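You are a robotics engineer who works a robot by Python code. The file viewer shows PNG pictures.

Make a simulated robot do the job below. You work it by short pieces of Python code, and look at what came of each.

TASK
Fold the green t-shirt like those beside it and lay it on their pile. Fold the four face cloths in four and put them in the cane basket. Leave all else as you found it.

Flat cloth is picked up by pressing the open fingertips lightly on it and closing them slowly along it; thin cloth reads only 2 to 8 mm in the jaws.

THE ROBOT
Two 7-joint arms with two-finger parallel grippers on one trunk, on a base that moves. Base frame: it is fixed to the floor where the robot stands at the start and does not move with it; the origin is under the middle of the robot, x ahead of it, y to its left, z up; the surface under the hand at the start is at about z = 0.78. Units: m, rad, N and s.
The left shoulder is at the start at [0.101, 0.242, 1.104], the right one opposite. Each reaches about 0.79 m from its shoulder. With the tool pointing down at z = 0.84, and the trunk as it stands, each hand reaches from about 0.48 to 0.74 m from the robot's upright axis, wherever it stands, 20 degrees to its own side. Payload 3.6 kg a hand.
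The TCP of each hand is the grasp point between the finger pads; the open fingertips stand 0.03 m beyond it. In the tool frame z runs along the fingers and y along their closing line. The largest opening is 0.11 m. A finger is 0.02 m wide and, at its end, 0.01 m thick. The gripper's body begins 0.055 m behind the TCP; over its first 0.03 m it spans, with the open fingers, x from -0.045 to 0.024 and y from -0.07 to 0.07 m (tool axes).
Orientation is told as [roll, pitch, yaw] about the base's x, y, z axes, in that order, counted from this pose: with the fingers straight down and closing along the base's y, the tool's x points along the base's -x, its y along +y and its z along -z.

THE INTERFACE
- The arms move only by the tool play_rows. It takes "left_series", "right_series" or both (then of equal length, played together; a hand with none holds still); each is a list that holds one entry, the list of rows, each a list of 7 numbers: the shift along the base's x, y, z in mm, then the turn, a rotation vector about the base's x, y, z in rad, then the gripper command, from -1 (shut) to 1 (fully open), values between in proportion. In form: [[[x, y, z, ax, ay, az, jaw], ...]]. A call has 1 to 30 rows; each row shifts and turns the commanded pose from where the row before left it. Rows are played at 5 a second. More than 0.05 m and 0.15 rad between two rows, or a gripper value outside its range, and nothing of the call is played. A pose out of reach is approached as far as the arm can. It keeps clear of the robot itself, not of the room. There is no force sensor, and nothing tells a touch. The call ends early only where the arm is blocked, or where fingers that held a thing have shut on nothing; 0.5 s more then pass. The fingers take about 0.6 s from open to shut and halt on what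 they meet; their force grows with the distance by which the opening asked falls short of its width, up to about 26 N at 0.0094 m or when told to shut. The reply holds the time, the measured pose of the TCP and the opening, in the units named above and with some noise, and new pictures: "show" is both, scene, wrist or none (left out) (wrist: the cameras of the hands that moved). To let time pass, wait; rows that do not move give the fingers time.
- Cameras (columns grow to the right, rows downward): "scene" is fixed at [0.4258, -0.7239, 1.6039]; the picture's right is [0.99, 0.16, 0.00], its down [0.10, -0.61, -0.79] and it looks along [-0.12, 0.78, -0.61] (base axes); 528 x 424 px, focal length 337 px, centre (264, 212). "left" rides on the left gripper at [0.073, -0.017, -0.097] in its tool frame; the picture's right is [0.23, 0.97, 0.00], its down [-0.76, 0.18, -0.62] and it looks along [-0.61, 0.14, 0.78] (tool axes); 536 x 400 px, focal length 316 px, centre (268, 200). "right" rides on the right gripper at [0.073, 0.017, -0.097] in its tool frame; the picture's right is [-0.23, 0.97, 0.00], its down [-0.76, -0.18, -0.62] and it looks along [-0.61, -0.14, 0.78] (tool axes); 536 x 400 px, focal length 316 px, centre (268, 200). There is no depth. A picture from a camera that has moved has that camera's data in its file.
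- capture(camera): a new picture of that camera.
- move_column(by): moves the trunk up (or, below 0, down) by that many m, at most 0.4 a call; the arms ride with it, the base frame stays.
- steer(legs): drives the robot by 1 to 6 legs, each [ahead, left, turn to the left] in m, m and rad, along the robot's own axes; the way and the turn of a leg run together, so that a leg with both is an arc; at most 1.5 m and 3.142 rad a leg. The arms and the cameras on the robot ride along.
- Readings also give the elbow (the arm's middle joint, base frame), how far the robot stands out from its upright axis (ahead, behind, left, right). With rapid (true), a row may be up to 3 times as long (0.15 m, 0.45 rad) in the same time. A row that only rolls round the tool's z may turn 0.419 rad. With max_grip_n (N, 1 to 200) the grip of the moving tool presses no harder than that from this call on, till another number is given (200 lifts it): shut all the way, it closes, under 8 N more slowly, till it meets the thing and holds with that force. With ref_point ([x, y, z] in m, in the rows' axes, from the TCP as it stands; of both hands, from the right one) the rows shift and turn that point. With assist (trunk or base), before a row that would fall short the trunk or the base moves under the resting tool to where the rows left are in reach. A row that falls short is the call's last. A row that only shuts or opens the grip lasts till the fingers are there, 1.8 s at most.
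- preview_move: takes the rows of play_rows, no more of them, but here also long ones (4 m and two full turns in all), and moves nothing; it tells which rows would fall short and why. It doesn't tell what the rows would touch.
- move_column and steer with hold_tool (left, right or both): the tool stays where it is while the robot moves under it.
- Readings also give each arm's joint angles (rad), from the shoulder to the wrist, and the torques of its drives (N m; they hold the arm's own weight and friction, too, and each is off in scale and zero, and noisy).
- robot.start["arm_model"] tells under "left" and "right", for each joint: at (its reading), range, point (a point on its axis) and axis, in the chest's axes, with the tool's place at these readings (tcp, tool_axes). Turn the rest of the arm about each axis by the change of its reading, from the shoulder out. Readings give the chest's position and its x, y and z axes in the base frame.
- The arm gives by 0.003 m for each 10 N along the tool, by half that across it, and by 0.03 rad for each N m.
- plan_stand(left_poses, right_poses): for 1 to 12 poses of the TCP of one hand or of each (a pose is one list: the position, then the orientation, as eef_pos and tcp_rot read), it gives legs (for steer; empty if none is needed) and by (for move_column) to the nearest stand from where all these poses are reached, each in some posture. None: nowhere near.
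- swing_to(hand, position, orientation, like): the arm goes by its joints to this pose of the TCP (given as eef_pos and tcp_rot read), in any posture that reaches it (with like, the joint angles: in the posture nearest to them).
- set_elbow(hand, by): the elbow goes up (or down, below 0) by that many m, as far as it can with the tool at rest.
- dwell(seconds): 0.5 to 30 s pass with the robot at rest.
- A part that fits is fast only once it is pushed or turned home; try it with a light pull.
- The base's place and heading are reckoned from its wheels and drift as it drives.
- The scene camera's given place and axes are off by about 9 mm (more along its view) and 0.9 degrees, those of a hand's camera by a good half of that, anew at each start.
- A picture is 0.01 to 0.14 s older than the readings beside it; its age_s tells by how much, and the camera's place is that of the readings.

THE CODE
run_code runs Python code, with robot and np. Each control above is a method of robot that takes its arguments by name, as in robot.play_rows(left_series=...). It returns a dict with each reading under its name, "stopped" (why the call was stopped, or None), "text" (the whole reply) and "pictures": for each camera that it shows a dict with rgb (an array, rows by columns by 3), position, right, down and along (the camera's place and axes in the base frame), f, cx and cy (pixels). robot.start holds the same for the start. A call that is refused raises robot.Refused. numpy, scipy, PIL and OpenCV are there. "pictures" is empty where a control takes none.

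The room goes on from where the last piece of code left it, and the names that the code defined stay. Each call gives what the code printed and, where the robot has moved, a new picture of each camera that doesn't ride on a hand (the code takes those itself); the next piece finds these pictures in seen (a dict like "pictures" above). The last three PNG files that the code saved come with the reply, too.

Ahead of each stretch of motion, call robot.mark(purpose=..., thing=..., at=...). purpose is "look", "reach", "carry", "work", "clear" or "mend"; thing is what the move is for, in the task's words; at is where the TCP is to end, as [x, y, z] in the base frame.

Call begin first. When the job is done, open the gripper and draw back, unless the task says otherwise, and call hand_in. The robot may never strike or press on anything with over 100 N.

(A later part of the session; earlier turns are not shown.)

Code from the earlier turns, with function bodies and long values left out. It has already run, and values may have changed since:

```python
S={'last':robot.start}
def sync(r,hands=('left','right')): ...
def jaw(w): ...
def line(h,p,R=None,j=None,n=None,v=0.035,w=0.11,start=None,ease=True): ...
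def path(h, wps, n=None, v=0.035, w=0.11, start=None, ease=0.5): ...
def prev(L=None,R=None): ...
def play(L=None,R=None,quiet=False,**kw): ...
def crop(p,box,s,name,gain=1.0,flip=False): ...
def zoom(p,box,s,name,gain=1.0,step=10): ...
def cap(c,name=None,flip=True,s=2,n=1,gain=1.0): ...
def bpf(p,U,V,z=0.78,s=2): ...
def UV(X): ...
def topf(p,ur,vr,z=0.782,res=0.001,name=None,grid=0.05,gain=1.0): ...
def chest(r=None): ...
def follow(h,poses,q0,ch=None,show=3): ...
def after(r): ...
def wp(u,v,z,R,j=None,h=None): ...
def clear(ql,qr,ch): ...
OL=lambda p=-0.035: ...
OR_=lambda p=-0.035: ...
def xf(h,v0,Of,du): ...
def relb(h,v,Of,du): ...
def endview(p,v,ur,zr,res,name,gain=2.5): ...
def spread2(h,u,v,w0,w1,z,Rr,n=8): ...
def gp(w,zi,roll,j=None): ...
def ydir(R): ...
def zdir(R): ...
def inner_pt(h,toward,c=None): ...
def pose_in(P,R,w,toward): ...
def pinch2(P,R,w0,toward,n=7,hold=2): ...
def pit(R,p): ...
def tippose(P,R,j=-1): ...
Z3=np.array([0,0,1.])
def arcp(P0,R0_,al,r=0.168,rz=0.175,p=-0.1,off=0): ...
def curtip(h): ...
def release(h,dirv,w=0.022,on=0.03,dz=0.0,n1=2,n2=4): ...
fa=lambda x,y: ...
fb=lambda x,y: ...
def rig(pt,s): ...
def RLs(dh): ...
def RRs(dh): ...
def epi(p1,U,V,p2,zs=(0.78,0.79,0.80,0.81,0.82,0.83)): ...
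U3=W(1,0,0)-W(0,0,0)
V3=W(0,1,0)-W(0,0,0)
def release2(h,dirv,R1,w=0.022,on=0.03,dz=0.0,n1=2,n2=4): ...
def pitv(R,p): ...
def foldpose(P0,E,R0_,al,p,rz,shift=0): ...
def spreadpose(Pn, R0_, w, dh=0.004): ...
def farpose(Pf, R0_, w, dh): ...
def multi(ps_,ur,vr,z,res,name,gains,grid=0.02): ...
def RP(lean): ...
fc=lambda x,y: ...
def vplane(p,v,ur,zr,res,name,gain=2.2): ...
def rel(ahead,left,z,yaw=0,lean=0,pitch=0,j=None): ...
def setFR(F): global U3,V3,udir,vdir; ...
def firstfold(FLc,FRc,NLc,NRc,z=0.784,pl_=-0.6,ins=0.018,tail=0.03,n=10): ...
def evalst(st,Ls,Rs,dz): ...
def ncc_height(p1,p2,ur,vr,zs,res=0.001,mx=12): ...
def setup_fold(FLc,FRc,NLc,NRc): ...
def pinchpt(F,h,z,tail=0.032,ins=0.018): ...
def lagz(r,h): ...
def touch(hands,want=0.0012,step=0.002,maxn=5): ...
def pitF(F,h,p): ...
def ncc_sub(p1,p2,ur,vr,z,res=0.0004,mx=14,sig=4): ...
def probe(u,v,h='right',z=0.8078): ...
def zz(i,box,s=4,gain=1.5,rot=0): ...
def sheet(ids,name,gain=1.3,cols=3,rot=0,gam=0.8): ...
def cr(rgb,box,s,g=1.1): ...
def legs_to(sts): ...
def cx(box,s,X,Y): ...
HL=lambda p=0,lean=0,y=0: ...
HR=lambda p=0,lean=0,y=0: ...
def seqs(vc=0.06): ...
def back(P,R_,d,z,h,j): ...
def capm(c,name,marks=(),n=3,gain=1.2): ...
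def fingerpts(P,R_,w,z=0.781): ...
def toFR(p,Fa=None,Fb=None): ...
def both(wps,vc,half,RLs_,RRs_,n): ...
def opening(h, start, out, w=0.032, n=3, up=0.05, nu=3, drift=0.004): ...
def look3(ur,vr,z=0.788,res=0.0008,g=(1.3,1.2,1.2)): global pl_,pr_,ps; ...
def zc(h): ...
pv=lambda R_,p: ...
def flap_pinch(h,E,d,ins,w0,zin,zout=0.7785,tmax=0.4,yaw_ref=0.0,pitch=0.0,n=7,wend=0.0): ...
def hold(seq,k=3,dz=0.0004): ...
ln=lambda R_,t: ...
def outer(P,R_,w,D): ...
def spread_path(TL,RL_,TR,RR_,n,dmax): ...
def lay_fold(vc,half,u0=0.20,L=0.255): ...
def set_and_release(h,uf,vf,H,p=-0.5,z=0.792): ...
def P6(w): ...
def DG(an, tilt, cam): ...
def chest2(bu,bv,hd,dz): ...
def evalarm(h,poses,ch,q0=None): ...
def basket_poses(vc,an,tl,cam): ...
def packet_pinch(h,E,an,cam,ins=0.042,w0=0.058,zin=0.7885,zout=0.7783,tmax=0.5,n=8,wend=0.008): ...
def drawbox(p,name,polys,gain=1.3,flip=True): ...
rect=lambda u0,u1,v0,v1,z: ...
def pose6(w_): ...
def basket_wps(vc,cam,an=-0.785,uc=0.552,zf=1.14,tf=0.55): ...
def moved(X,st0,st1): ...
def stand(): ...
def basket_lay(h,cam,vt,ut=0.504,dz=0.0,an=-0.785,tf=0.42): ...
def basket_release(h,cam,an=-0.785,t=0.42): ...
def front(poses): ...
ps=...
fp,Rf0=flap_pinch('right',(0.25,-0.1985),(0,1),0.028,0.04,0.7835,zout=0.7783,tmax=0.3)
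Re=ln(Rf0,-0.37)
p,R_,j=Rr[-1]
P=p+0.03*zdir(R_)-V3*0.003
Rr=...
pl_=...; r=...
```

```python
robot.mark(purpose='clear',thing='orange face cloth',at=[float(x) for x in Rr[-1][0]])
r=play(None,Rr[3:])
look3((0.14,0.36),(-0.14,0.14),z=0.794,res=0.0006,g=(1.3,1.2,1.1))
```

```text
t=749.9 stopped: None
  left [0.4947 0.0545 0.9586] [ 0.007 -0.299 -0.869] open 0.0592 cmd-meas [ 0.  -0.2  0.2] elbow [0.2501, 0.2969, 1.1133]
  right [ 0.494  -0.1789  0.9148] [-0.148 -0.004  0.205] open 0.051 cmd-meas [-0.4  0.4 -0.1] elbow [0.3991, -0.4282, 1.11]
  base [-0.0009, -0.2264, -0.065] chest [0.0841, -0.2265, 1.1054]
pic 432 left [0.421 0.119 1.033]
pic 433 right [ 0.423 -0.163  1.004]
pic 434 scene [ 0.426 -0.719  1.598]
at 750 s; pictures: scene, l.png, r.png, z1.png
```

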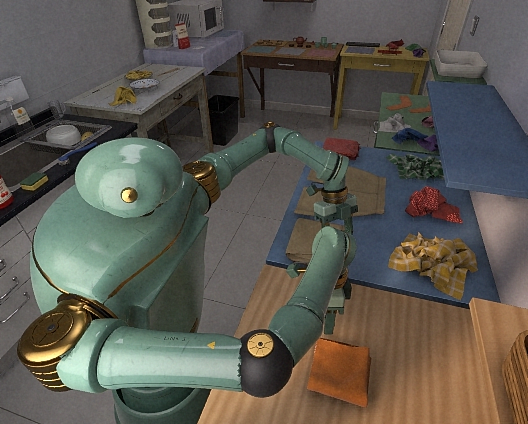

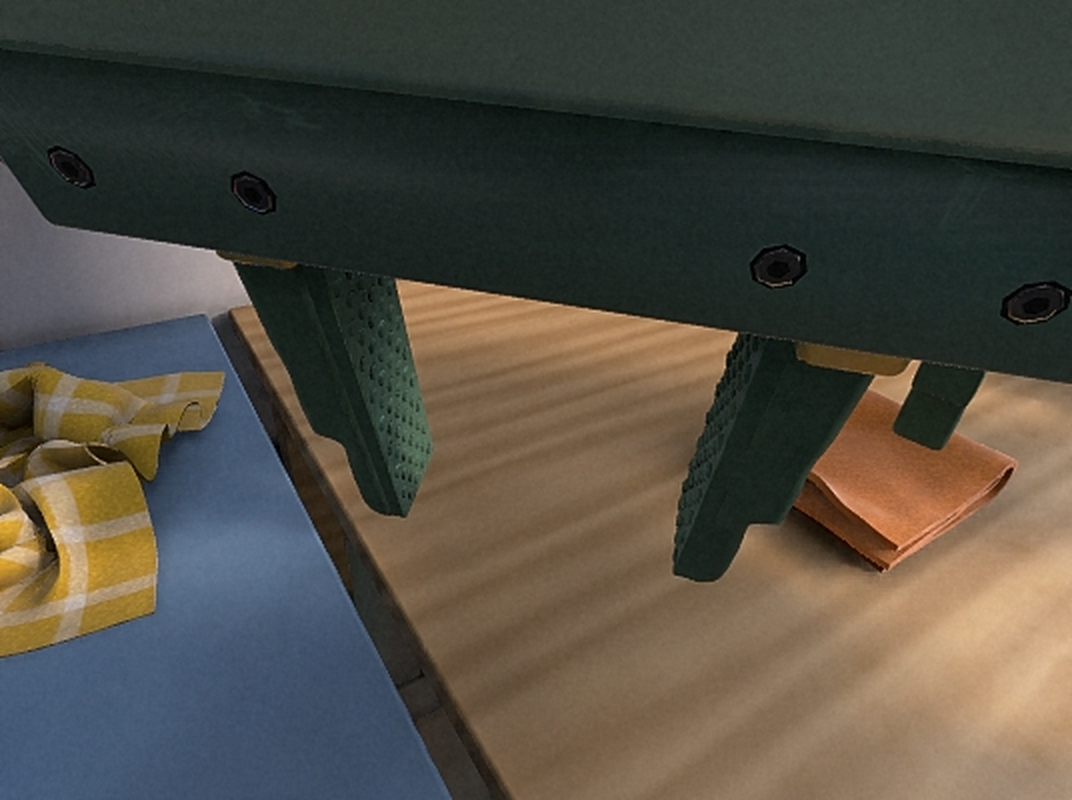

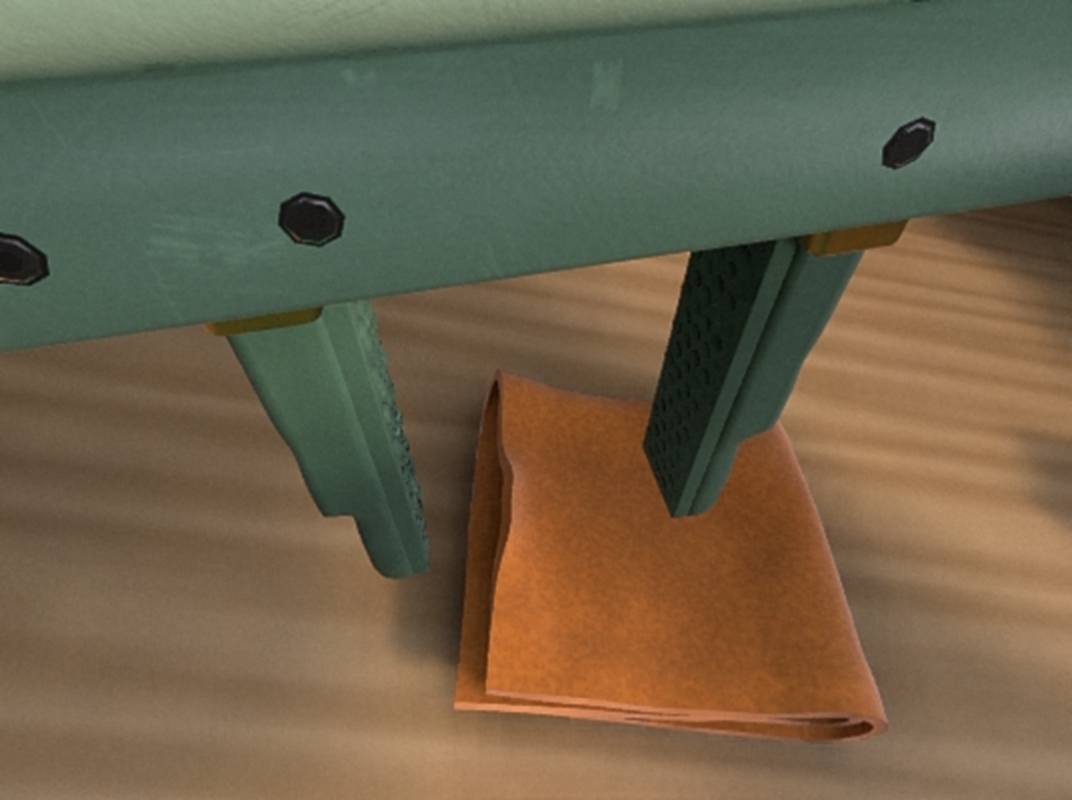

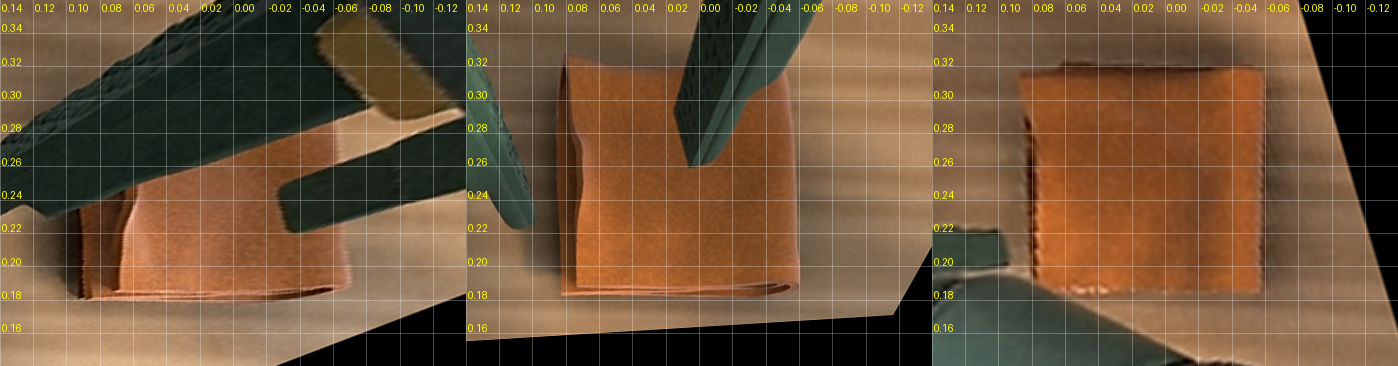

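```python
sync(S['last'])
fpR=packet_pinch('right',(0.185,0.075),-0.785,-1,ins=0.047,w0=0.064,zin=0.790)
Rr=path('right',[(fpR[0][0]+Z3*0.03,fpR[0][1],fpR[0][2])],n=7,ease=0.3); Rr+=line('right',*fpR[0],n=4,start=Rr[-1])
r=prev(None,Rr+fpR)
ch=chest(); b_=follow('right',Rr+fpR,S['last']['right_joint angles'],ch,show=0)
print(np.round([clear(S['last']['left_joint angles'],y[0],ch) for y in b_],2).T)
```

```text
every row is in reach
[[0.1  0.1  0.1  0.1  0.1  0.1  0.1  0.1  0.1  0.1  0.1  0.1  0.1  0.1  0.1  0.09 0.08 0.08 0.08 0.08 0.08]
 [0.16 0.16 0.16 0.16 0.16 0.16 0.16 0.16 0.16 0.16 0.16 0.16 0.16 0.16 0.16 0.15 0.15 0.14 0.14 0.15 0.15]]
at 750 s; pictures: scene
```

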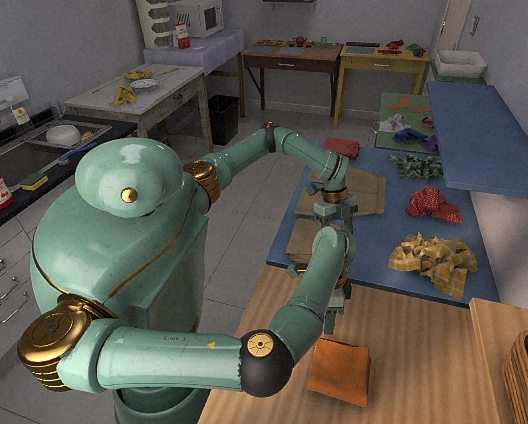

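```python
robot.mark(purpose='reach',thing='folded orange face cloth',at=[float(x) for x in Rr[-1][0]])
r=play(None,Rr,max_grip_n=10)
pr_=capm('right','/tmp/r.png',gain=1.2); pl_=cap('left',n=2); crop(pl_,(10,50,190,230),6,'/tmp/z2.png',1.6,True)
```

```text
t=752.4 stopped: None
  left [0.4944 0.0541 0.959 ] [ 0.007 -0.299 -0.869] open 0.0592 cmd-meas [ 0.3  0.4 -0.4] elbow [0.2501, 0.2969, 1.1133]
  right [ 0.4867 -0.1838  0.8178] [-0.185  0.     0.719] open 0.0647 cmd-meas [-0.2 -0.7 -1.9] elbow [0.3912, -0.437, 1.0261]
  base [-0.0009, -0.2264, -0.065] chest [0.0837, -0.2269, 1.1053]
pic 435 right [ 0.415 -0.202  0.906]
pic 436 left [0.421 0.118 1.033]
at 752 s; pictures: scene, r.png, z2.png
```

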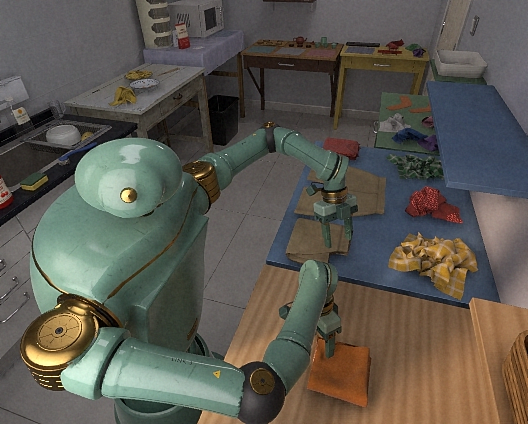

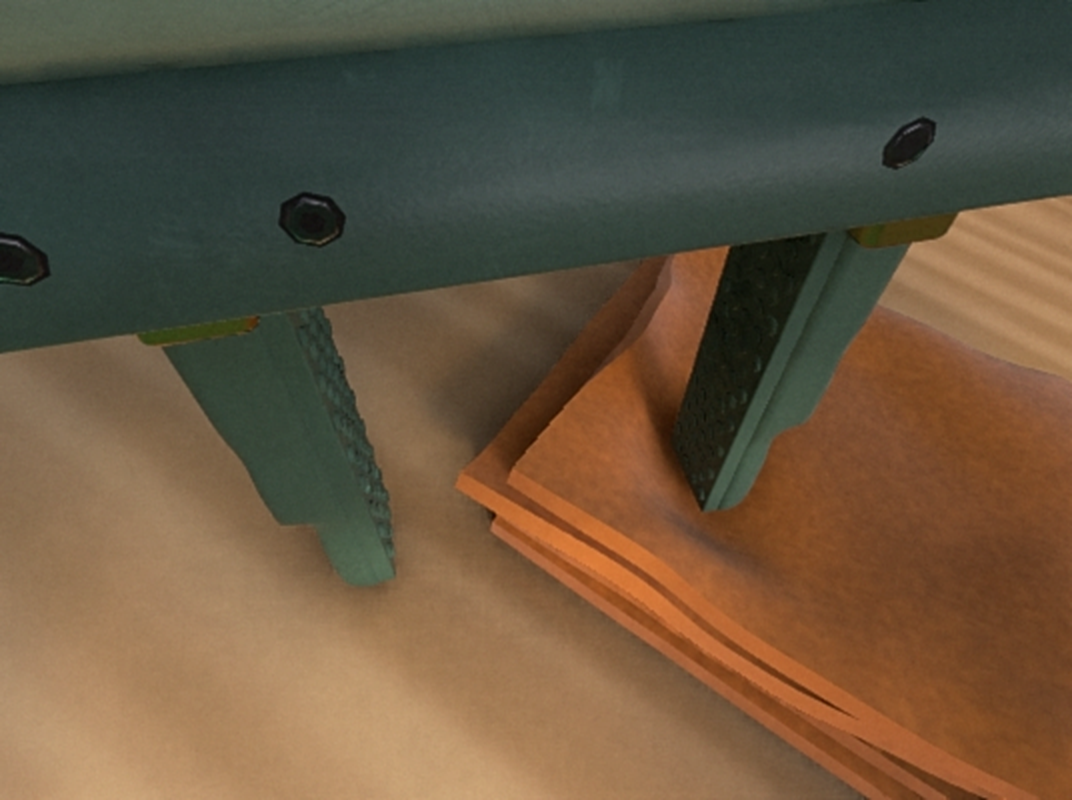

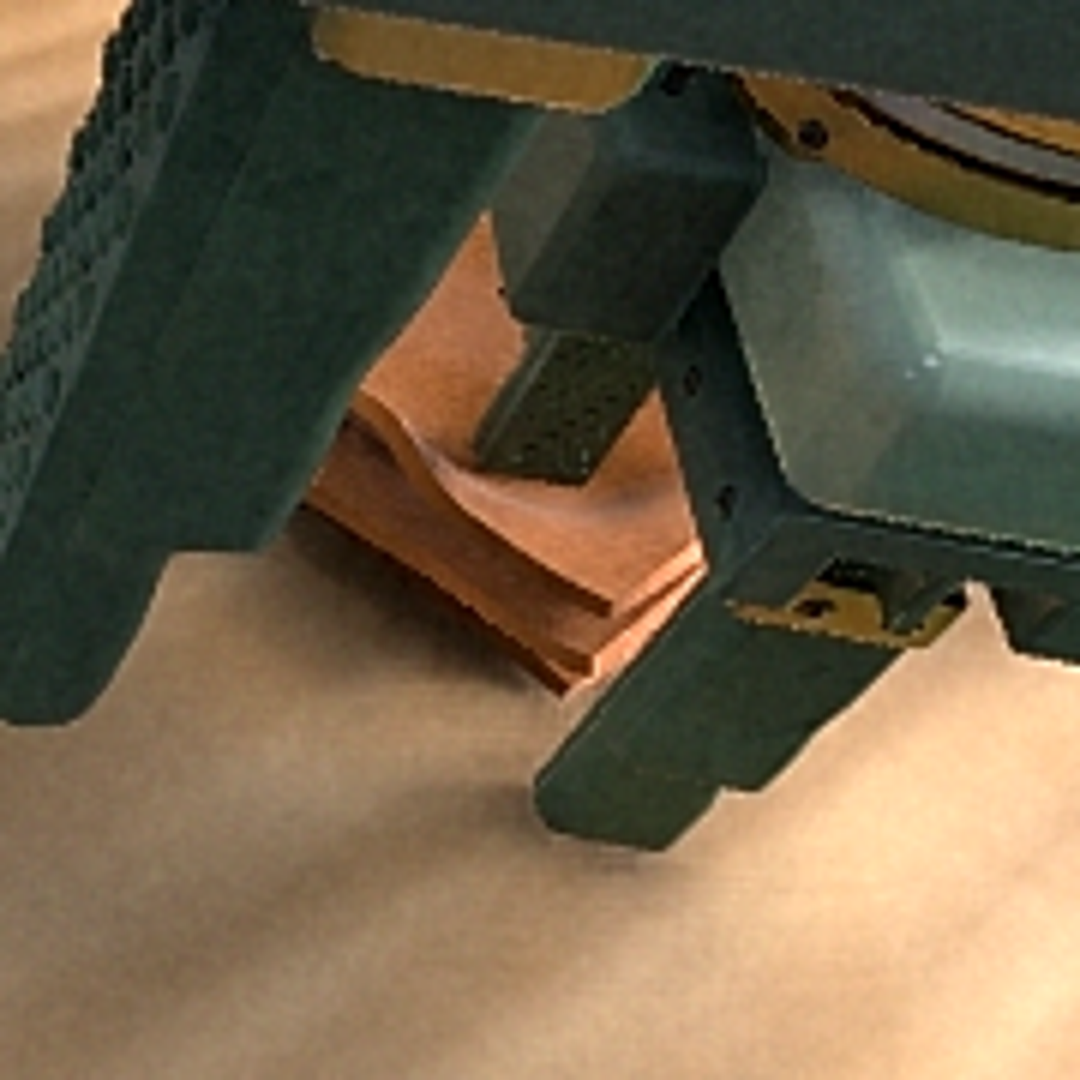

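```python
r=play(None,hold(fpR[1:],4,0.0006))
pr_=capm('right','/tmp/r.png',gain=1.3)
```

```text
t=755.5 stopped: None
  left [0.4947 0.0544 0.9589] [ 0.007 -0.299 -0.869] open 0.0592 cmd-meas [ 0.   0.1 -0.3] elbow [0.2501, 0.2969, 1.1133]
  right [ 0.4991 -0.1992  0.8205] [-0.499  0.     0.721] open 0.0146 cmd-meas [-0.1  0.4 -0.4] elbow [0.3919, -0.41, 1.048]
  base [-0.0009, -0.2264, -0.065] chest [0.0841, -0.2266, 1.1051]
pic 437 right [ 0.411 -0.198  0.893]
at 756 s; pictures: scene, r.png
```

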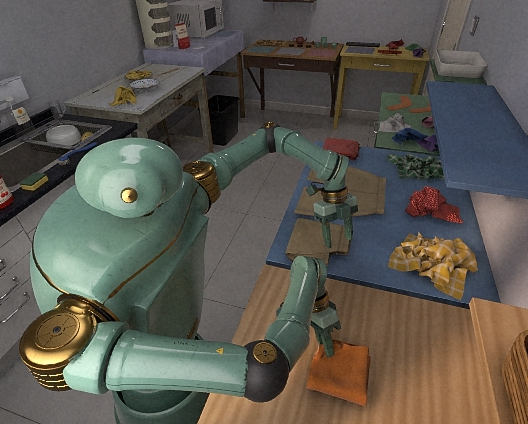

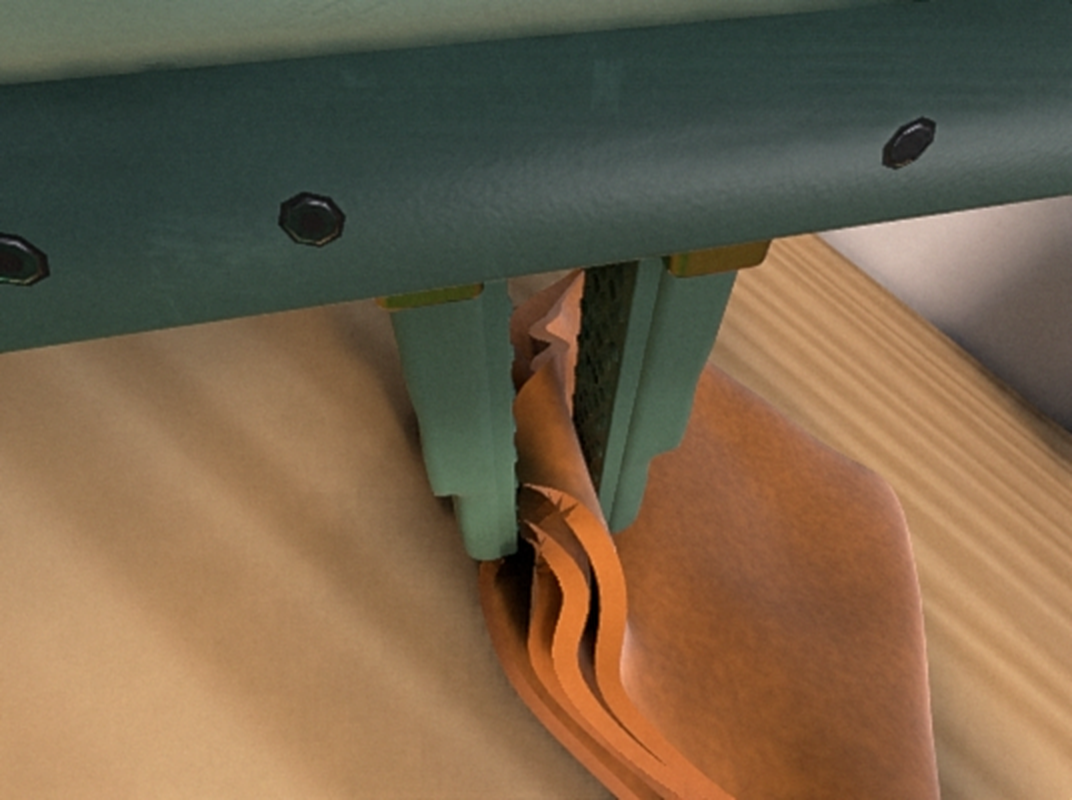

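```python
pr_=cap('right',n=5); crop(pr_,(200,10,330,270),5,'/tmp/z1.png',1.7,True); pl_=cap('left',n=4); crop(pl_,(10,60,190,220),6,'/tmp/z2.png',1.8,True)
print(UV(curtip('right')), UV(inner_pt('right',-U3+V3)))
```

```text
pic 438 right [ 0.411 -0.198  0.893]
pic 439 left [0.421 0.119 1.033]
[0.2158 0.0443 0.7938] [0.2158 0.0443 0.7938]
at 756 s; pictures: z1.png, z2.png
```

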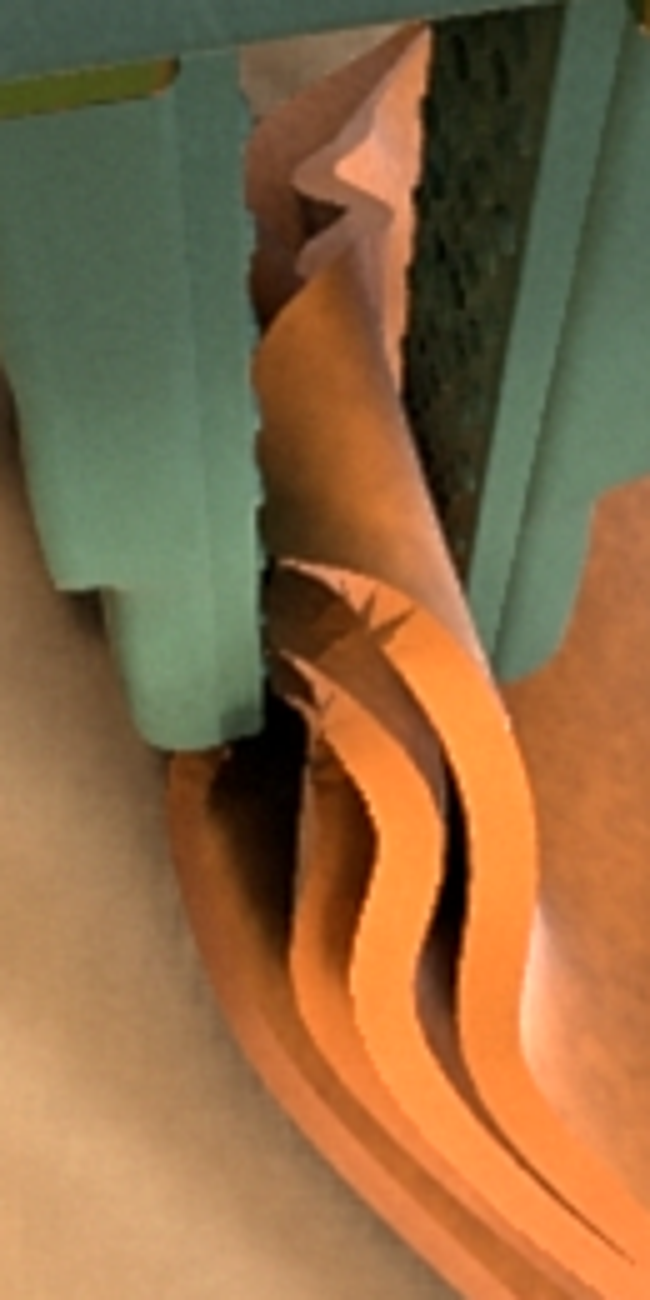

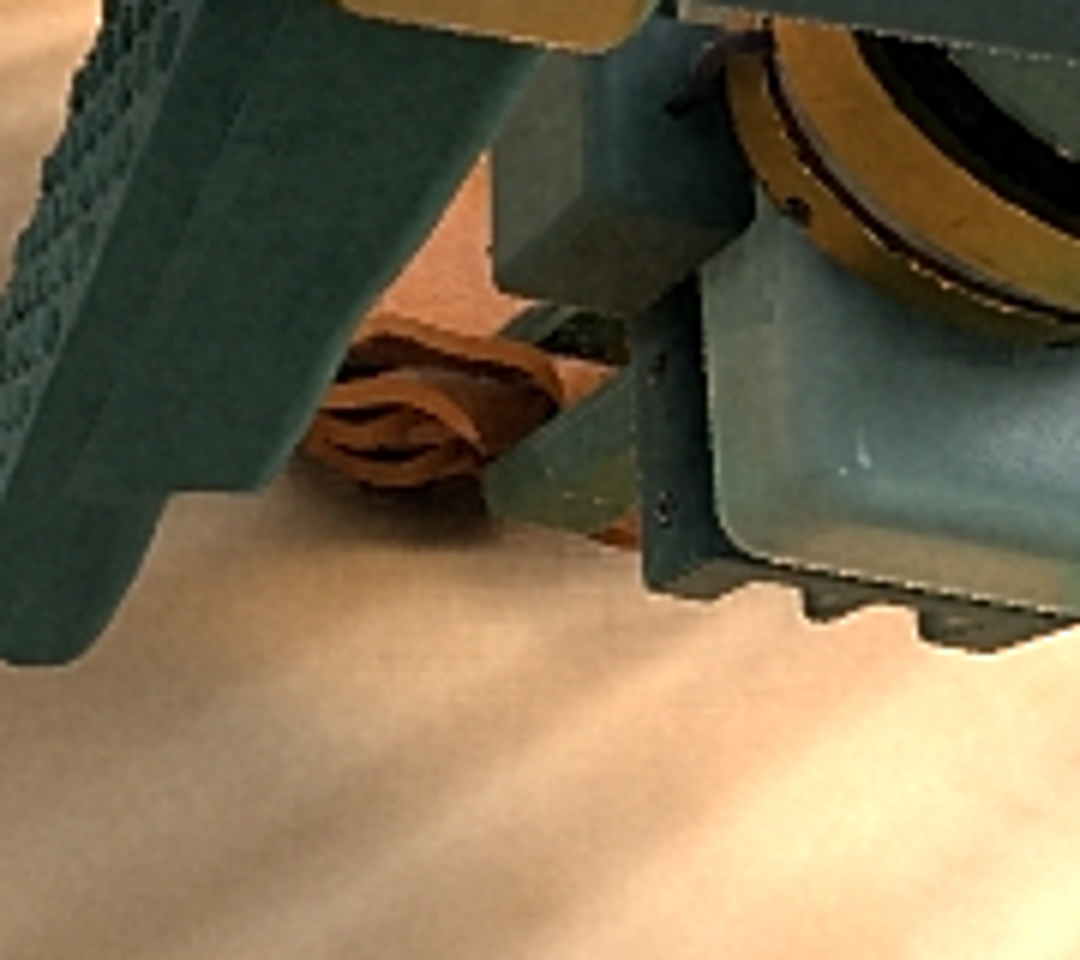

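```python
sync(S['last'])
uR,vR,_=UV(curtip('right'))
Rr=path('right',[wp(uR+0.012,vR-0.012,0.845,DG(-0.785,0.6,-1),-1)],n=5,ease=0.5)
robot.mark(purpose='carry',thing='folded orange face cloth',at=list(map(float,basket_lay('right',-1,-0.283,dz=0.018)[-1][0])))
r=play(None,Rr)
pr_=capm('right','/tmp/r.png',gain=1.3); pl_=cap('left',n=4); crop(pl_,(10,80,190,240),6,'/tmp/z2.png',1.8,True)
```

```text
t=757.0 stopped: None
  left [0.4948 0.0544 0.9587] [ 0.007 -0.299 -0.869] open 0.0592 cmd-meas [-0.1  0.   0.2] elbow [0.25, 0.2969, 1.1117]
  right [ 0.5086 -0.2092  0.8694] [-0.6    0.     0.717] open 0.0116 cmd-meas [-0.  -0.8  0.4] elbow [0.3961, -0.408, 1.0901]
  base [-0.0009, -0.2264, -0.065] chest [0.0843, -0.2266, 1.1051]
pic 440 right [ 0.415 -0.203  0.936]
pic 441 left [0.421 0.119 1.033]
at 757 s; pictures: scene, r.png, z2.png
```

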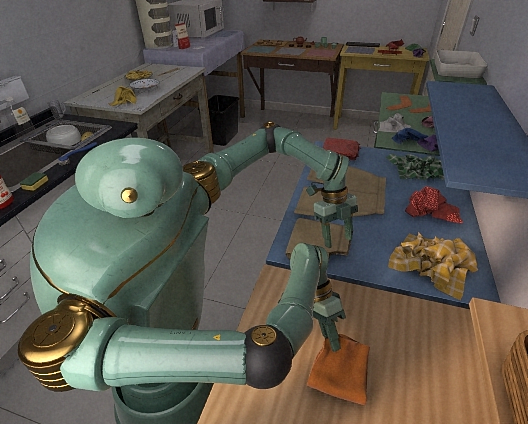

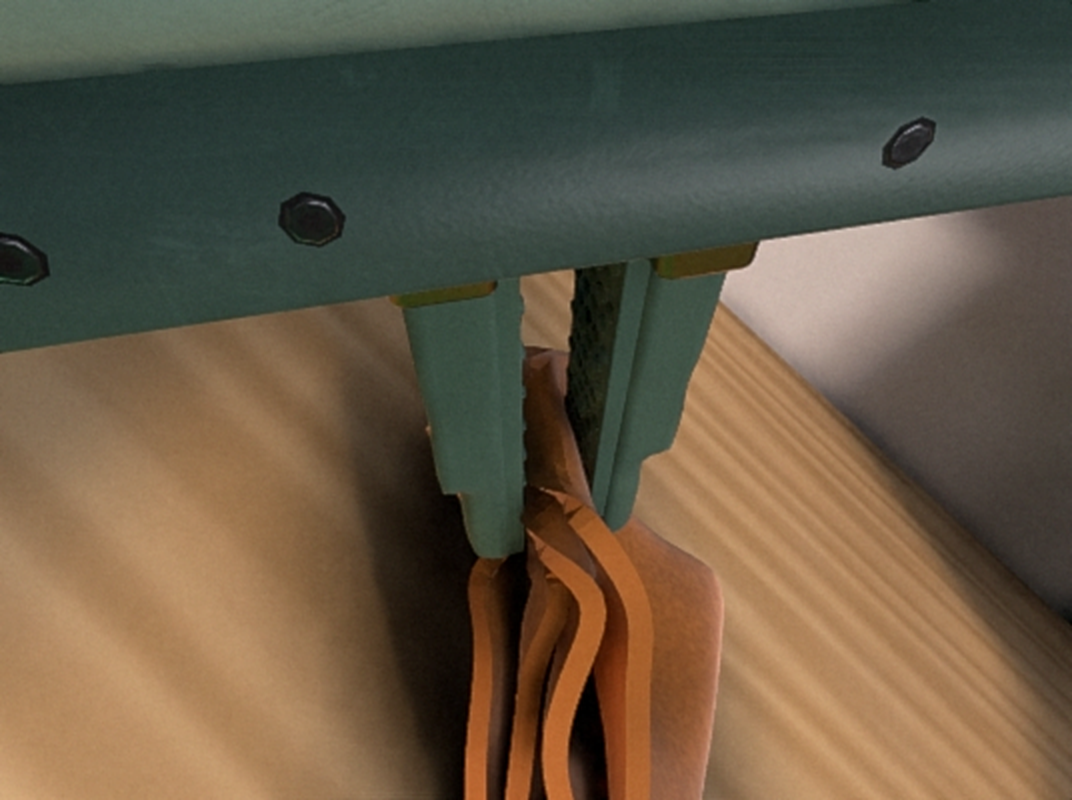

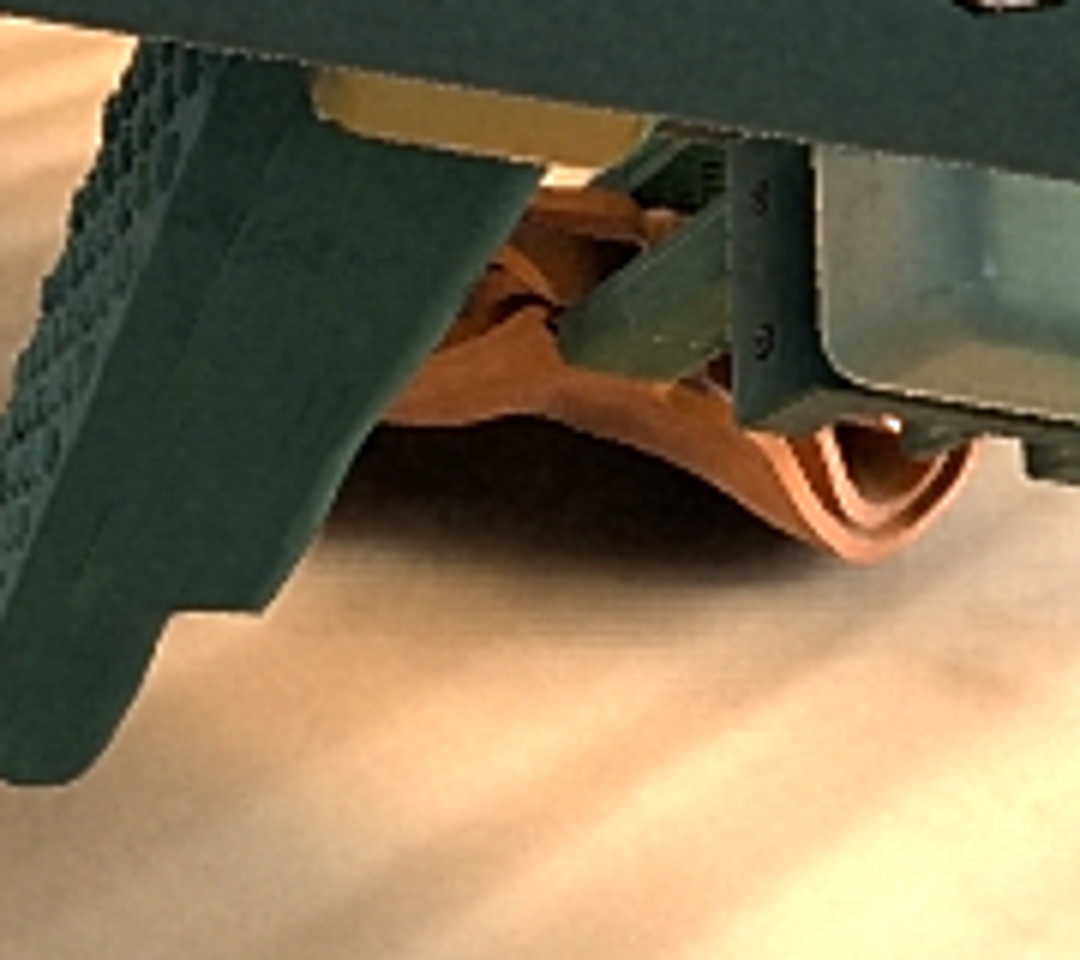

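```python
sync(S['last'])
Rr=path('right',[wp(uR+0.045,vR-0.05,0.94,DG(-0.785,0.75,-1),-1),wp(0.285,-0.11,1.07,DG(-0.785,0.9,-1),-1),wp(0.29,-0.17,1.205,DG(-0.9,1.0,-1),-1)],n=14,ease=0.5)
r=prev(None,Rr)
if 'every row' in r['text']:
    r=play(None,Rr)
    pr_=capm('right','/tmp/r.png',gain=1.2); ps=toFR(capm('scene','/tmp/s.png'))
    st1=(-0.195,-0.08,0.2)
    for h in ('left','right'): print(h,moved(curtip(h),stand(),st1))
```

```text
every row is in reach
t=760.4 stopped: None
  left [0.4946 0.0544 0.9586] [ 0.007 -0.299 -0.869] open 0.0592 cmd-meas [0.2 0.  0.1] elbow [0.2499, 0.2972, 1.1128]
  right [ 0.5534 -0.4073  1.2212] [-1.     0.002  0.607] open 0.0112 cmd-meas [ 0.5 -0.3  0. ] elbow [0.3049, -0.5188, 1.323]
  base [-0.0009, -0.2264, -0.065] chest [0.0835, -0.2267, 1.1062]
pic 442 right [ 0.45  -0.374  1.257]
pic 443 scene [ 0.426 -0.719  1.598]
left [0.2172 0.316  0.93  ]
right [ 0.4072 -0.1259  1.205 ]
at 762 s; pictures: scene, r.png, s.png
```

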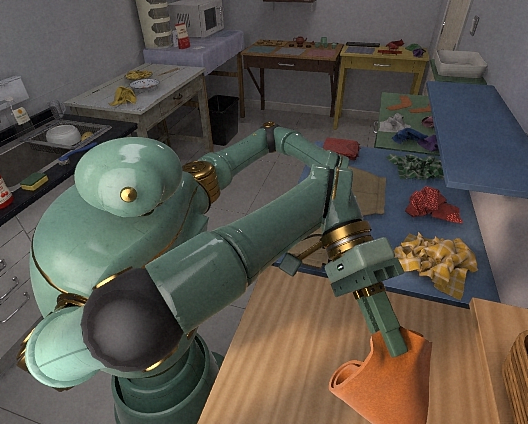

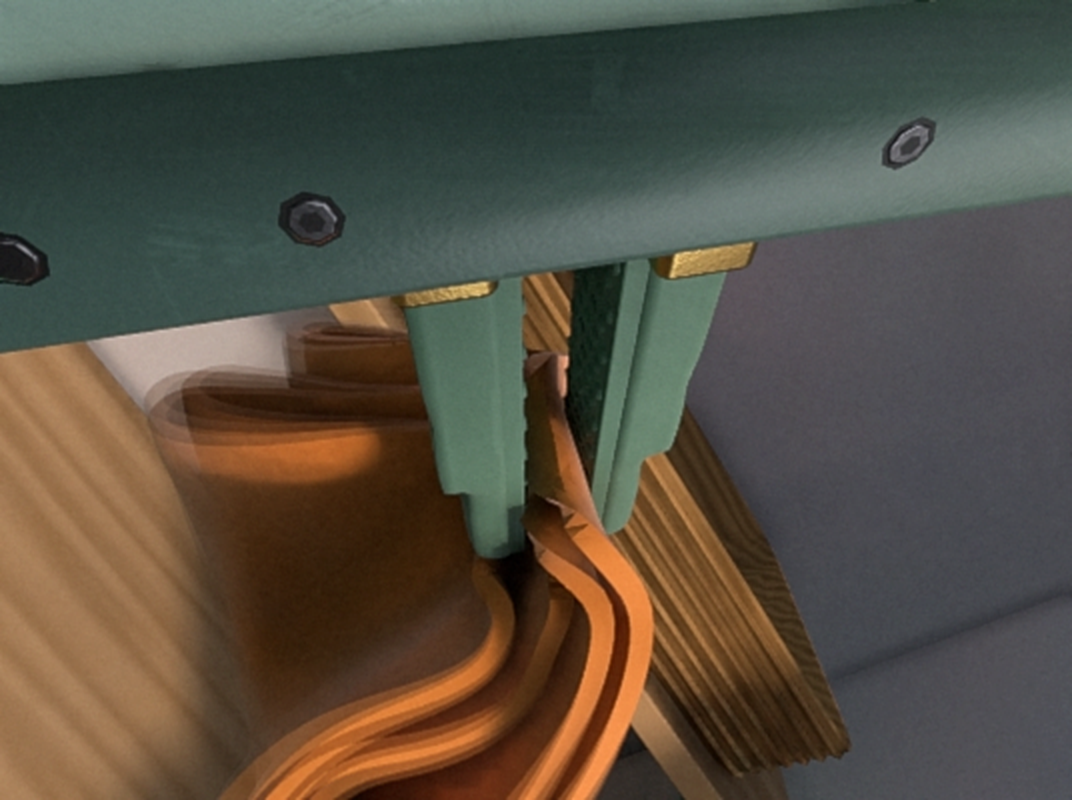

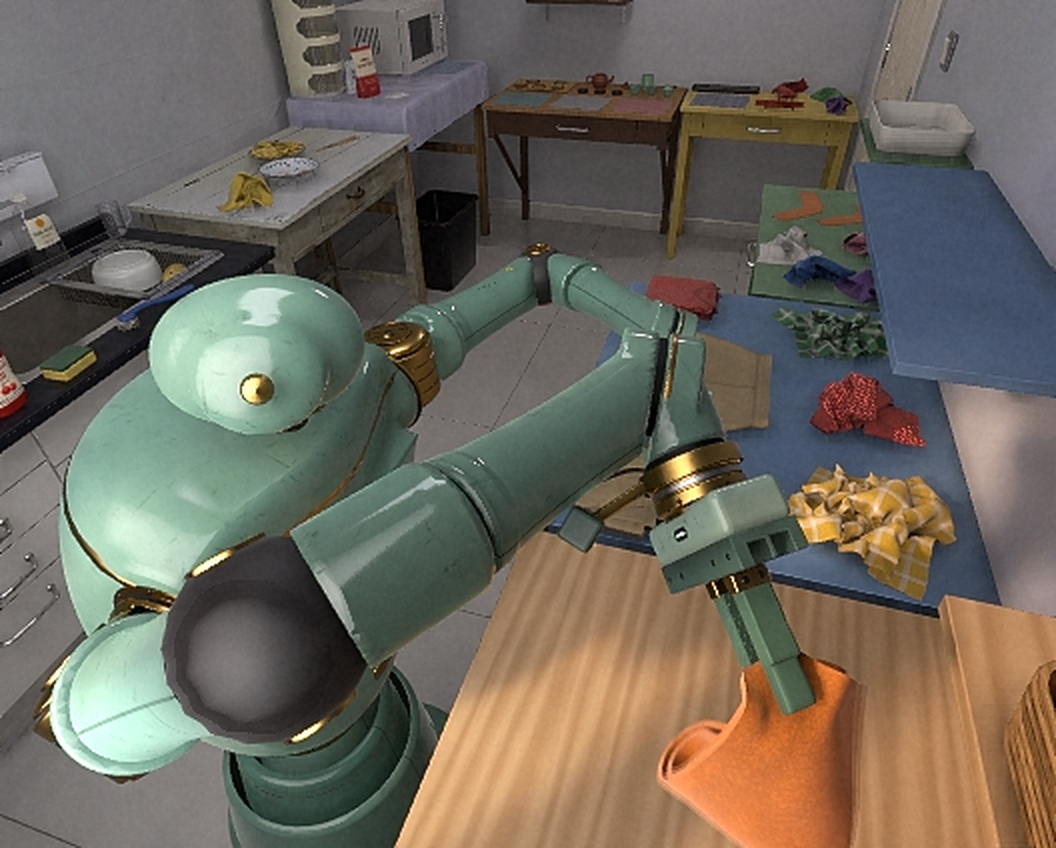

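```python
r=robot.move_column(by=0.2); S['last']=r; after(r)
print(UV(curtip('right')))
assert not r['stopped'] and curtip('right')[2]>1.39
r=robot.steer(legs=legs_to([st1])); S['last']=r; after(r); print(stand())
for h in ('left','right'): print(h,UV(curtip(h)))
pr_=capm('right','/tmp/r.png'); polys=[(rect(0.445,0.655,-0.455,-0.08,1.208),(255,255,0)),(rect(0.421,0.675,-0.55,0.011,1.131),(0,255,255))]
drawbox(pr_,'/tmp/r.png',polys); pl_=capm('left','/tmp/l.png'); drawbox(pl_,'/tmp/l.png',polys)
```

```text
t=766.6 stopped: None
  left [0.4955 0.0542 1.1576] [ 0.005 -0.295 -0.869] open 0.0592 cmd-meas [0. 0. 0.] elbow [0.236, 0.274, 1.2881]
  right [ 0.5543 -0.4075  1.4195] [-1.002  0.001  0.606] open 0.0112 cmd-meas [0. 0. 0.] elbow [0.251, -0.474, 1.525]
  base [-0.0009, -0.2264, -0.065] chest [0.0244, -0.223, 1.3052]
[ 0.2904 -0.1699  1.4033]
t=768.6 stopped: None
  left [0.5202 0.0706 1.1587] [ 0.007 -0.297 -0.663] open 0.0592 cmd-meas [0. 0. 0.] elbow [0.222, 0.2331, 1.289]
  right [ 0.6725 -0.37    1.4211] [-1.004  0.     0.81 ] open 0.0112 cmd-meas [0. 0. 0.] elbow [0.39, -0.4972, 1.5249]
  base [0.0929, -0.2991, 0.144] chest [0.1161, -0.2976, 1.3052]
(np.float64(-0.19291627880223058), np.float64(-0.07272203643695237), 0.21079632679489654)
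left [0.2161 0.3199 1.13  ]
right [ 0.4096 -0.121   1.405 ]
pic 444 right [ 0.565 -0.358  1.457]
pic 445 left [0.436 0.118 1.233]
at 771 s; pictures: scene, r.png, l.png
```

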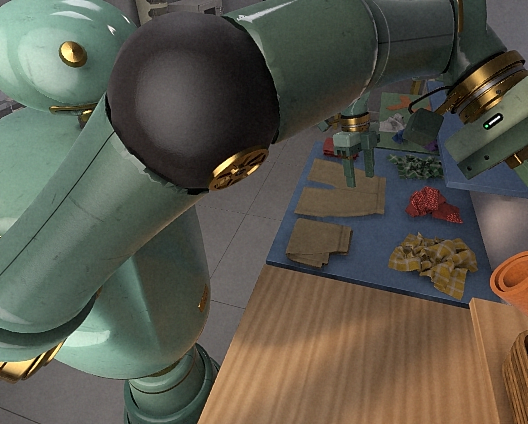

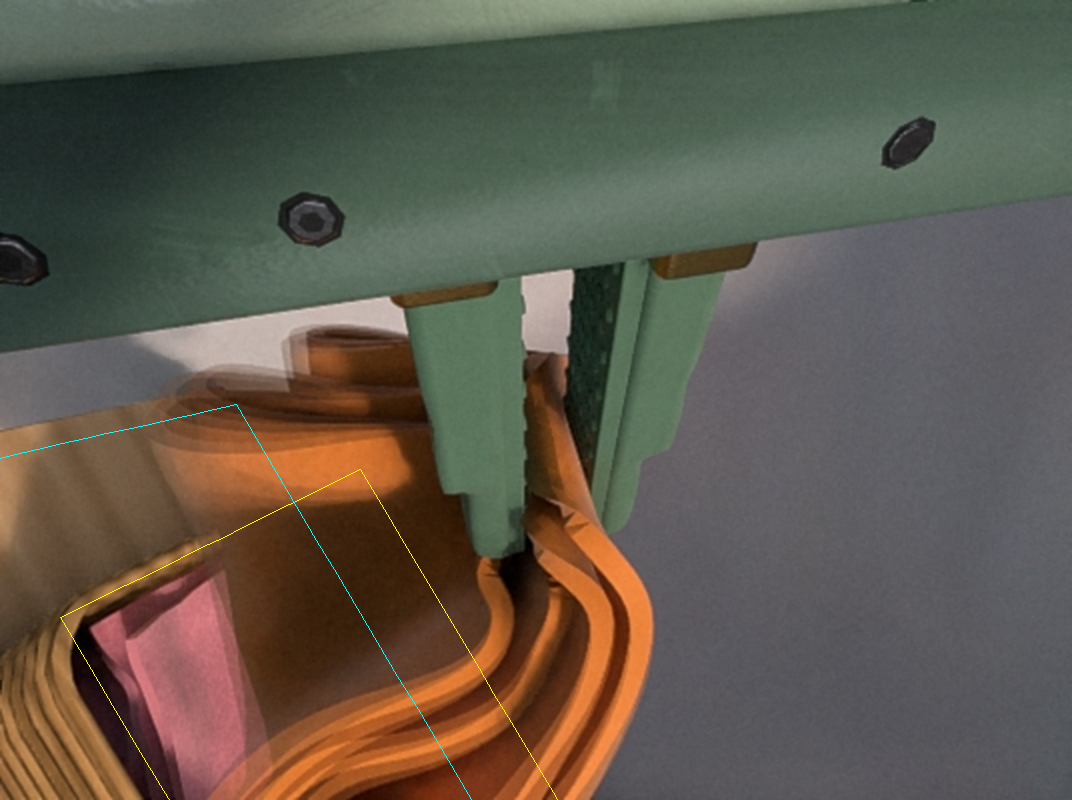

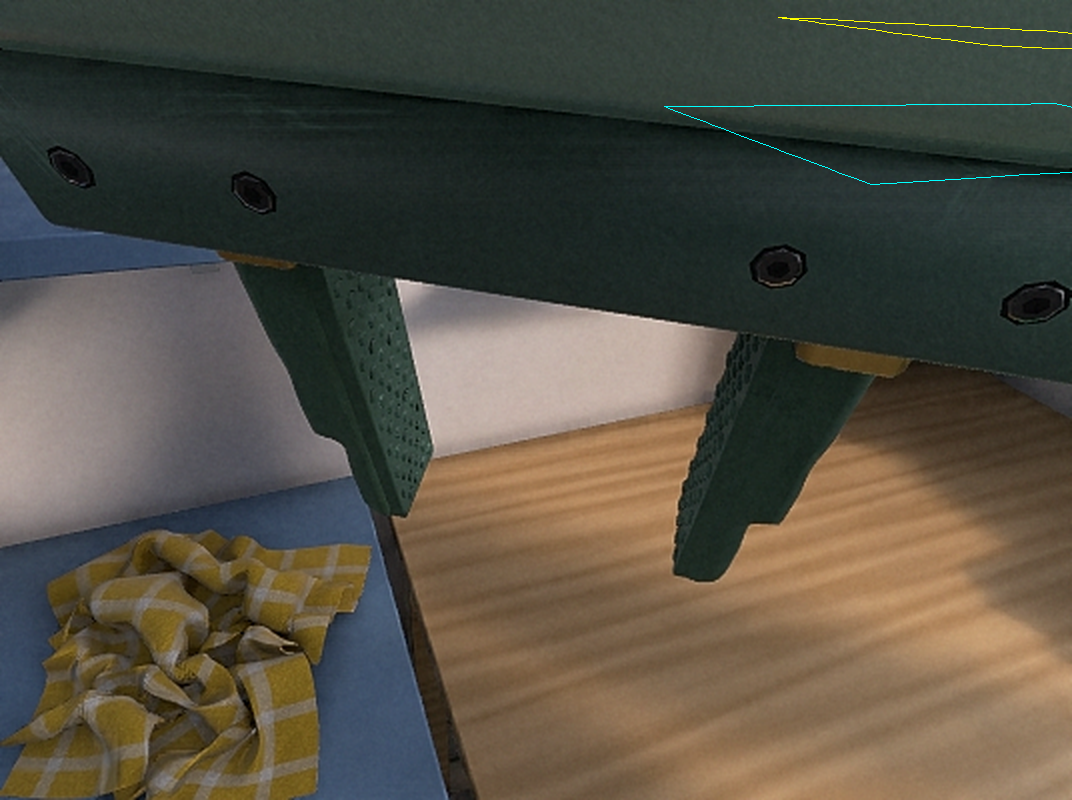

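```python
B=basket_lay('right',-1,-0.283,dz=0.018,tf=0.5)
B[-1]=wp(0.504,-0.283,1.197,DG(-0.785,0.55,-1),-1)
R=path('right',B[:3],n=15,ease=0.7); R+=path('right',B[3:],n=10,ease=0.4,start=R[-1])
r=prev(None,R)
if 'every row' in r['text']:
    r=play(None,R[:15],quiet=True); pr_=capm('right','/tmp/l.png',gain=1.6,n=2)
    r=play(None,R[15:]); print(UV(r['right_elbow']))
    pr_=capm('right','/tmp/r.png',gain=1.6)
```

```text
every row is in reach
pic 446 right [ 0.709 -0.583  1.339]
t=779.8 stopped: None
  left [0.5206 0.0702 1.1589] [ 0.007 -0.295 -0.663] open 0.0592 cmd-meas [-0.4  0.4 -0.2] elbow [0.2219, 0.2331, 1.2879]
  right [ 0.7641 -0.5437  1.2221] [-0.551  0.002  0.719] open 0.0104 cmd-meas [-0.2  0.1  0.5] elbow [0.4558, -0.628, 1.395]
  base [0.093, -0.2991, 0.144] chest [0.117, -0.2979, 1.3053]
[ 0.1911 -0.3767  1.395 ]
pic 447 right [ 0.673 -0.54   1.292]
at 780 s; pictures: scene, l.png, r.png
```

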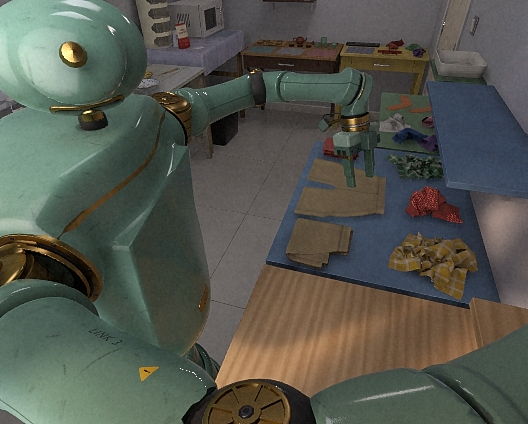

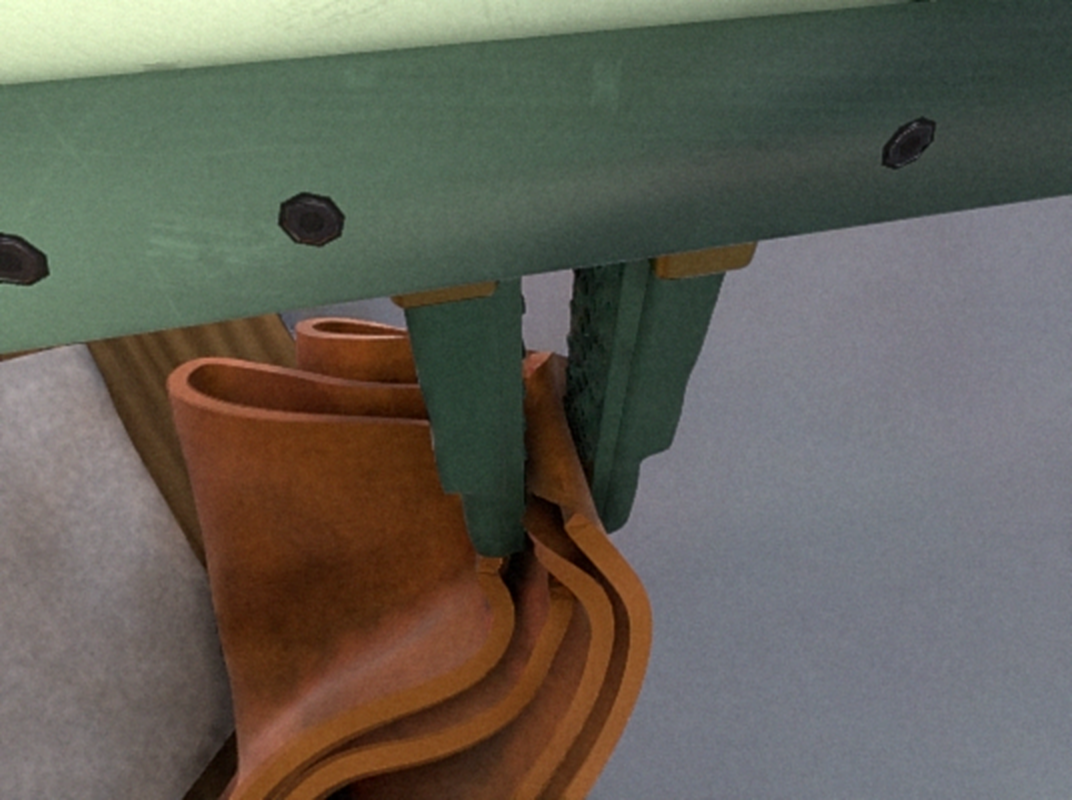

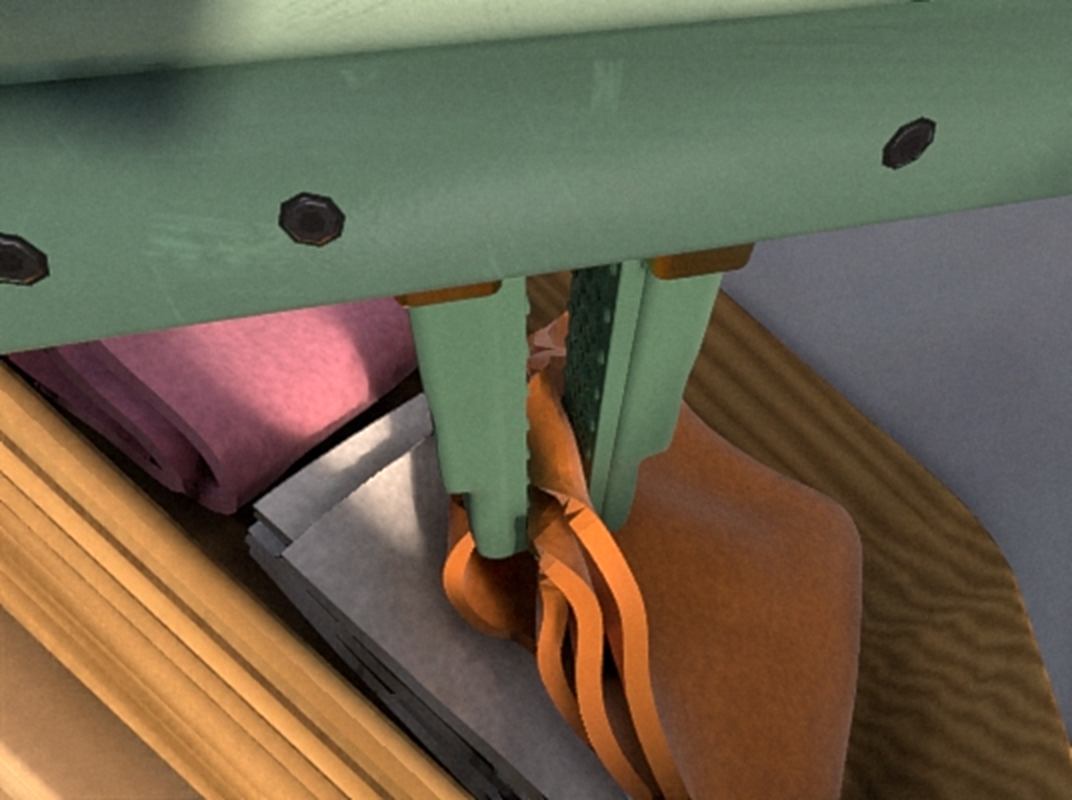

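```python
pr_=cap('right',n=6); crop(pr_,(170,0,340,200),6,'/tmp/z2.png',2.0,True)
topf(pr_,(0.43,0.67),(-0.44,-0.18),z=1.17,res=0.0004,name='/tmp/z1.png',grid=0.02,gain=1.8)
for nm,px,z in [('far corner',(855,520),1.178),('white corner',(283,553),1.158),('loop',(480,625),1.162),('loop2',(530,648),1.162),('l2 edge',(630,800),1.17),('l4 edge',(690,795),1.18)]: print(nm,UV(bpf(pr_,*px,z)).round(3))
print(UV(pr_['position']))
```

```text
pic 448 right [ 0.673 -0.54   1.292]
far corner [ 0.642 -0.388  1.178]
white corner [ 0.478 -0.246  1.158]
loop [ 0.497 -0.291  1.162]
loop2 [ 0.502 -0.305  1.162]
l2 edge [ 0.484 -0.338  1.17 ]
l4 edge [ 0.488 -0.345  1.18 ]
[ 0.4019 -0.2744  1.2924]
at 780 s; pictures: z2.png, z1.png
```

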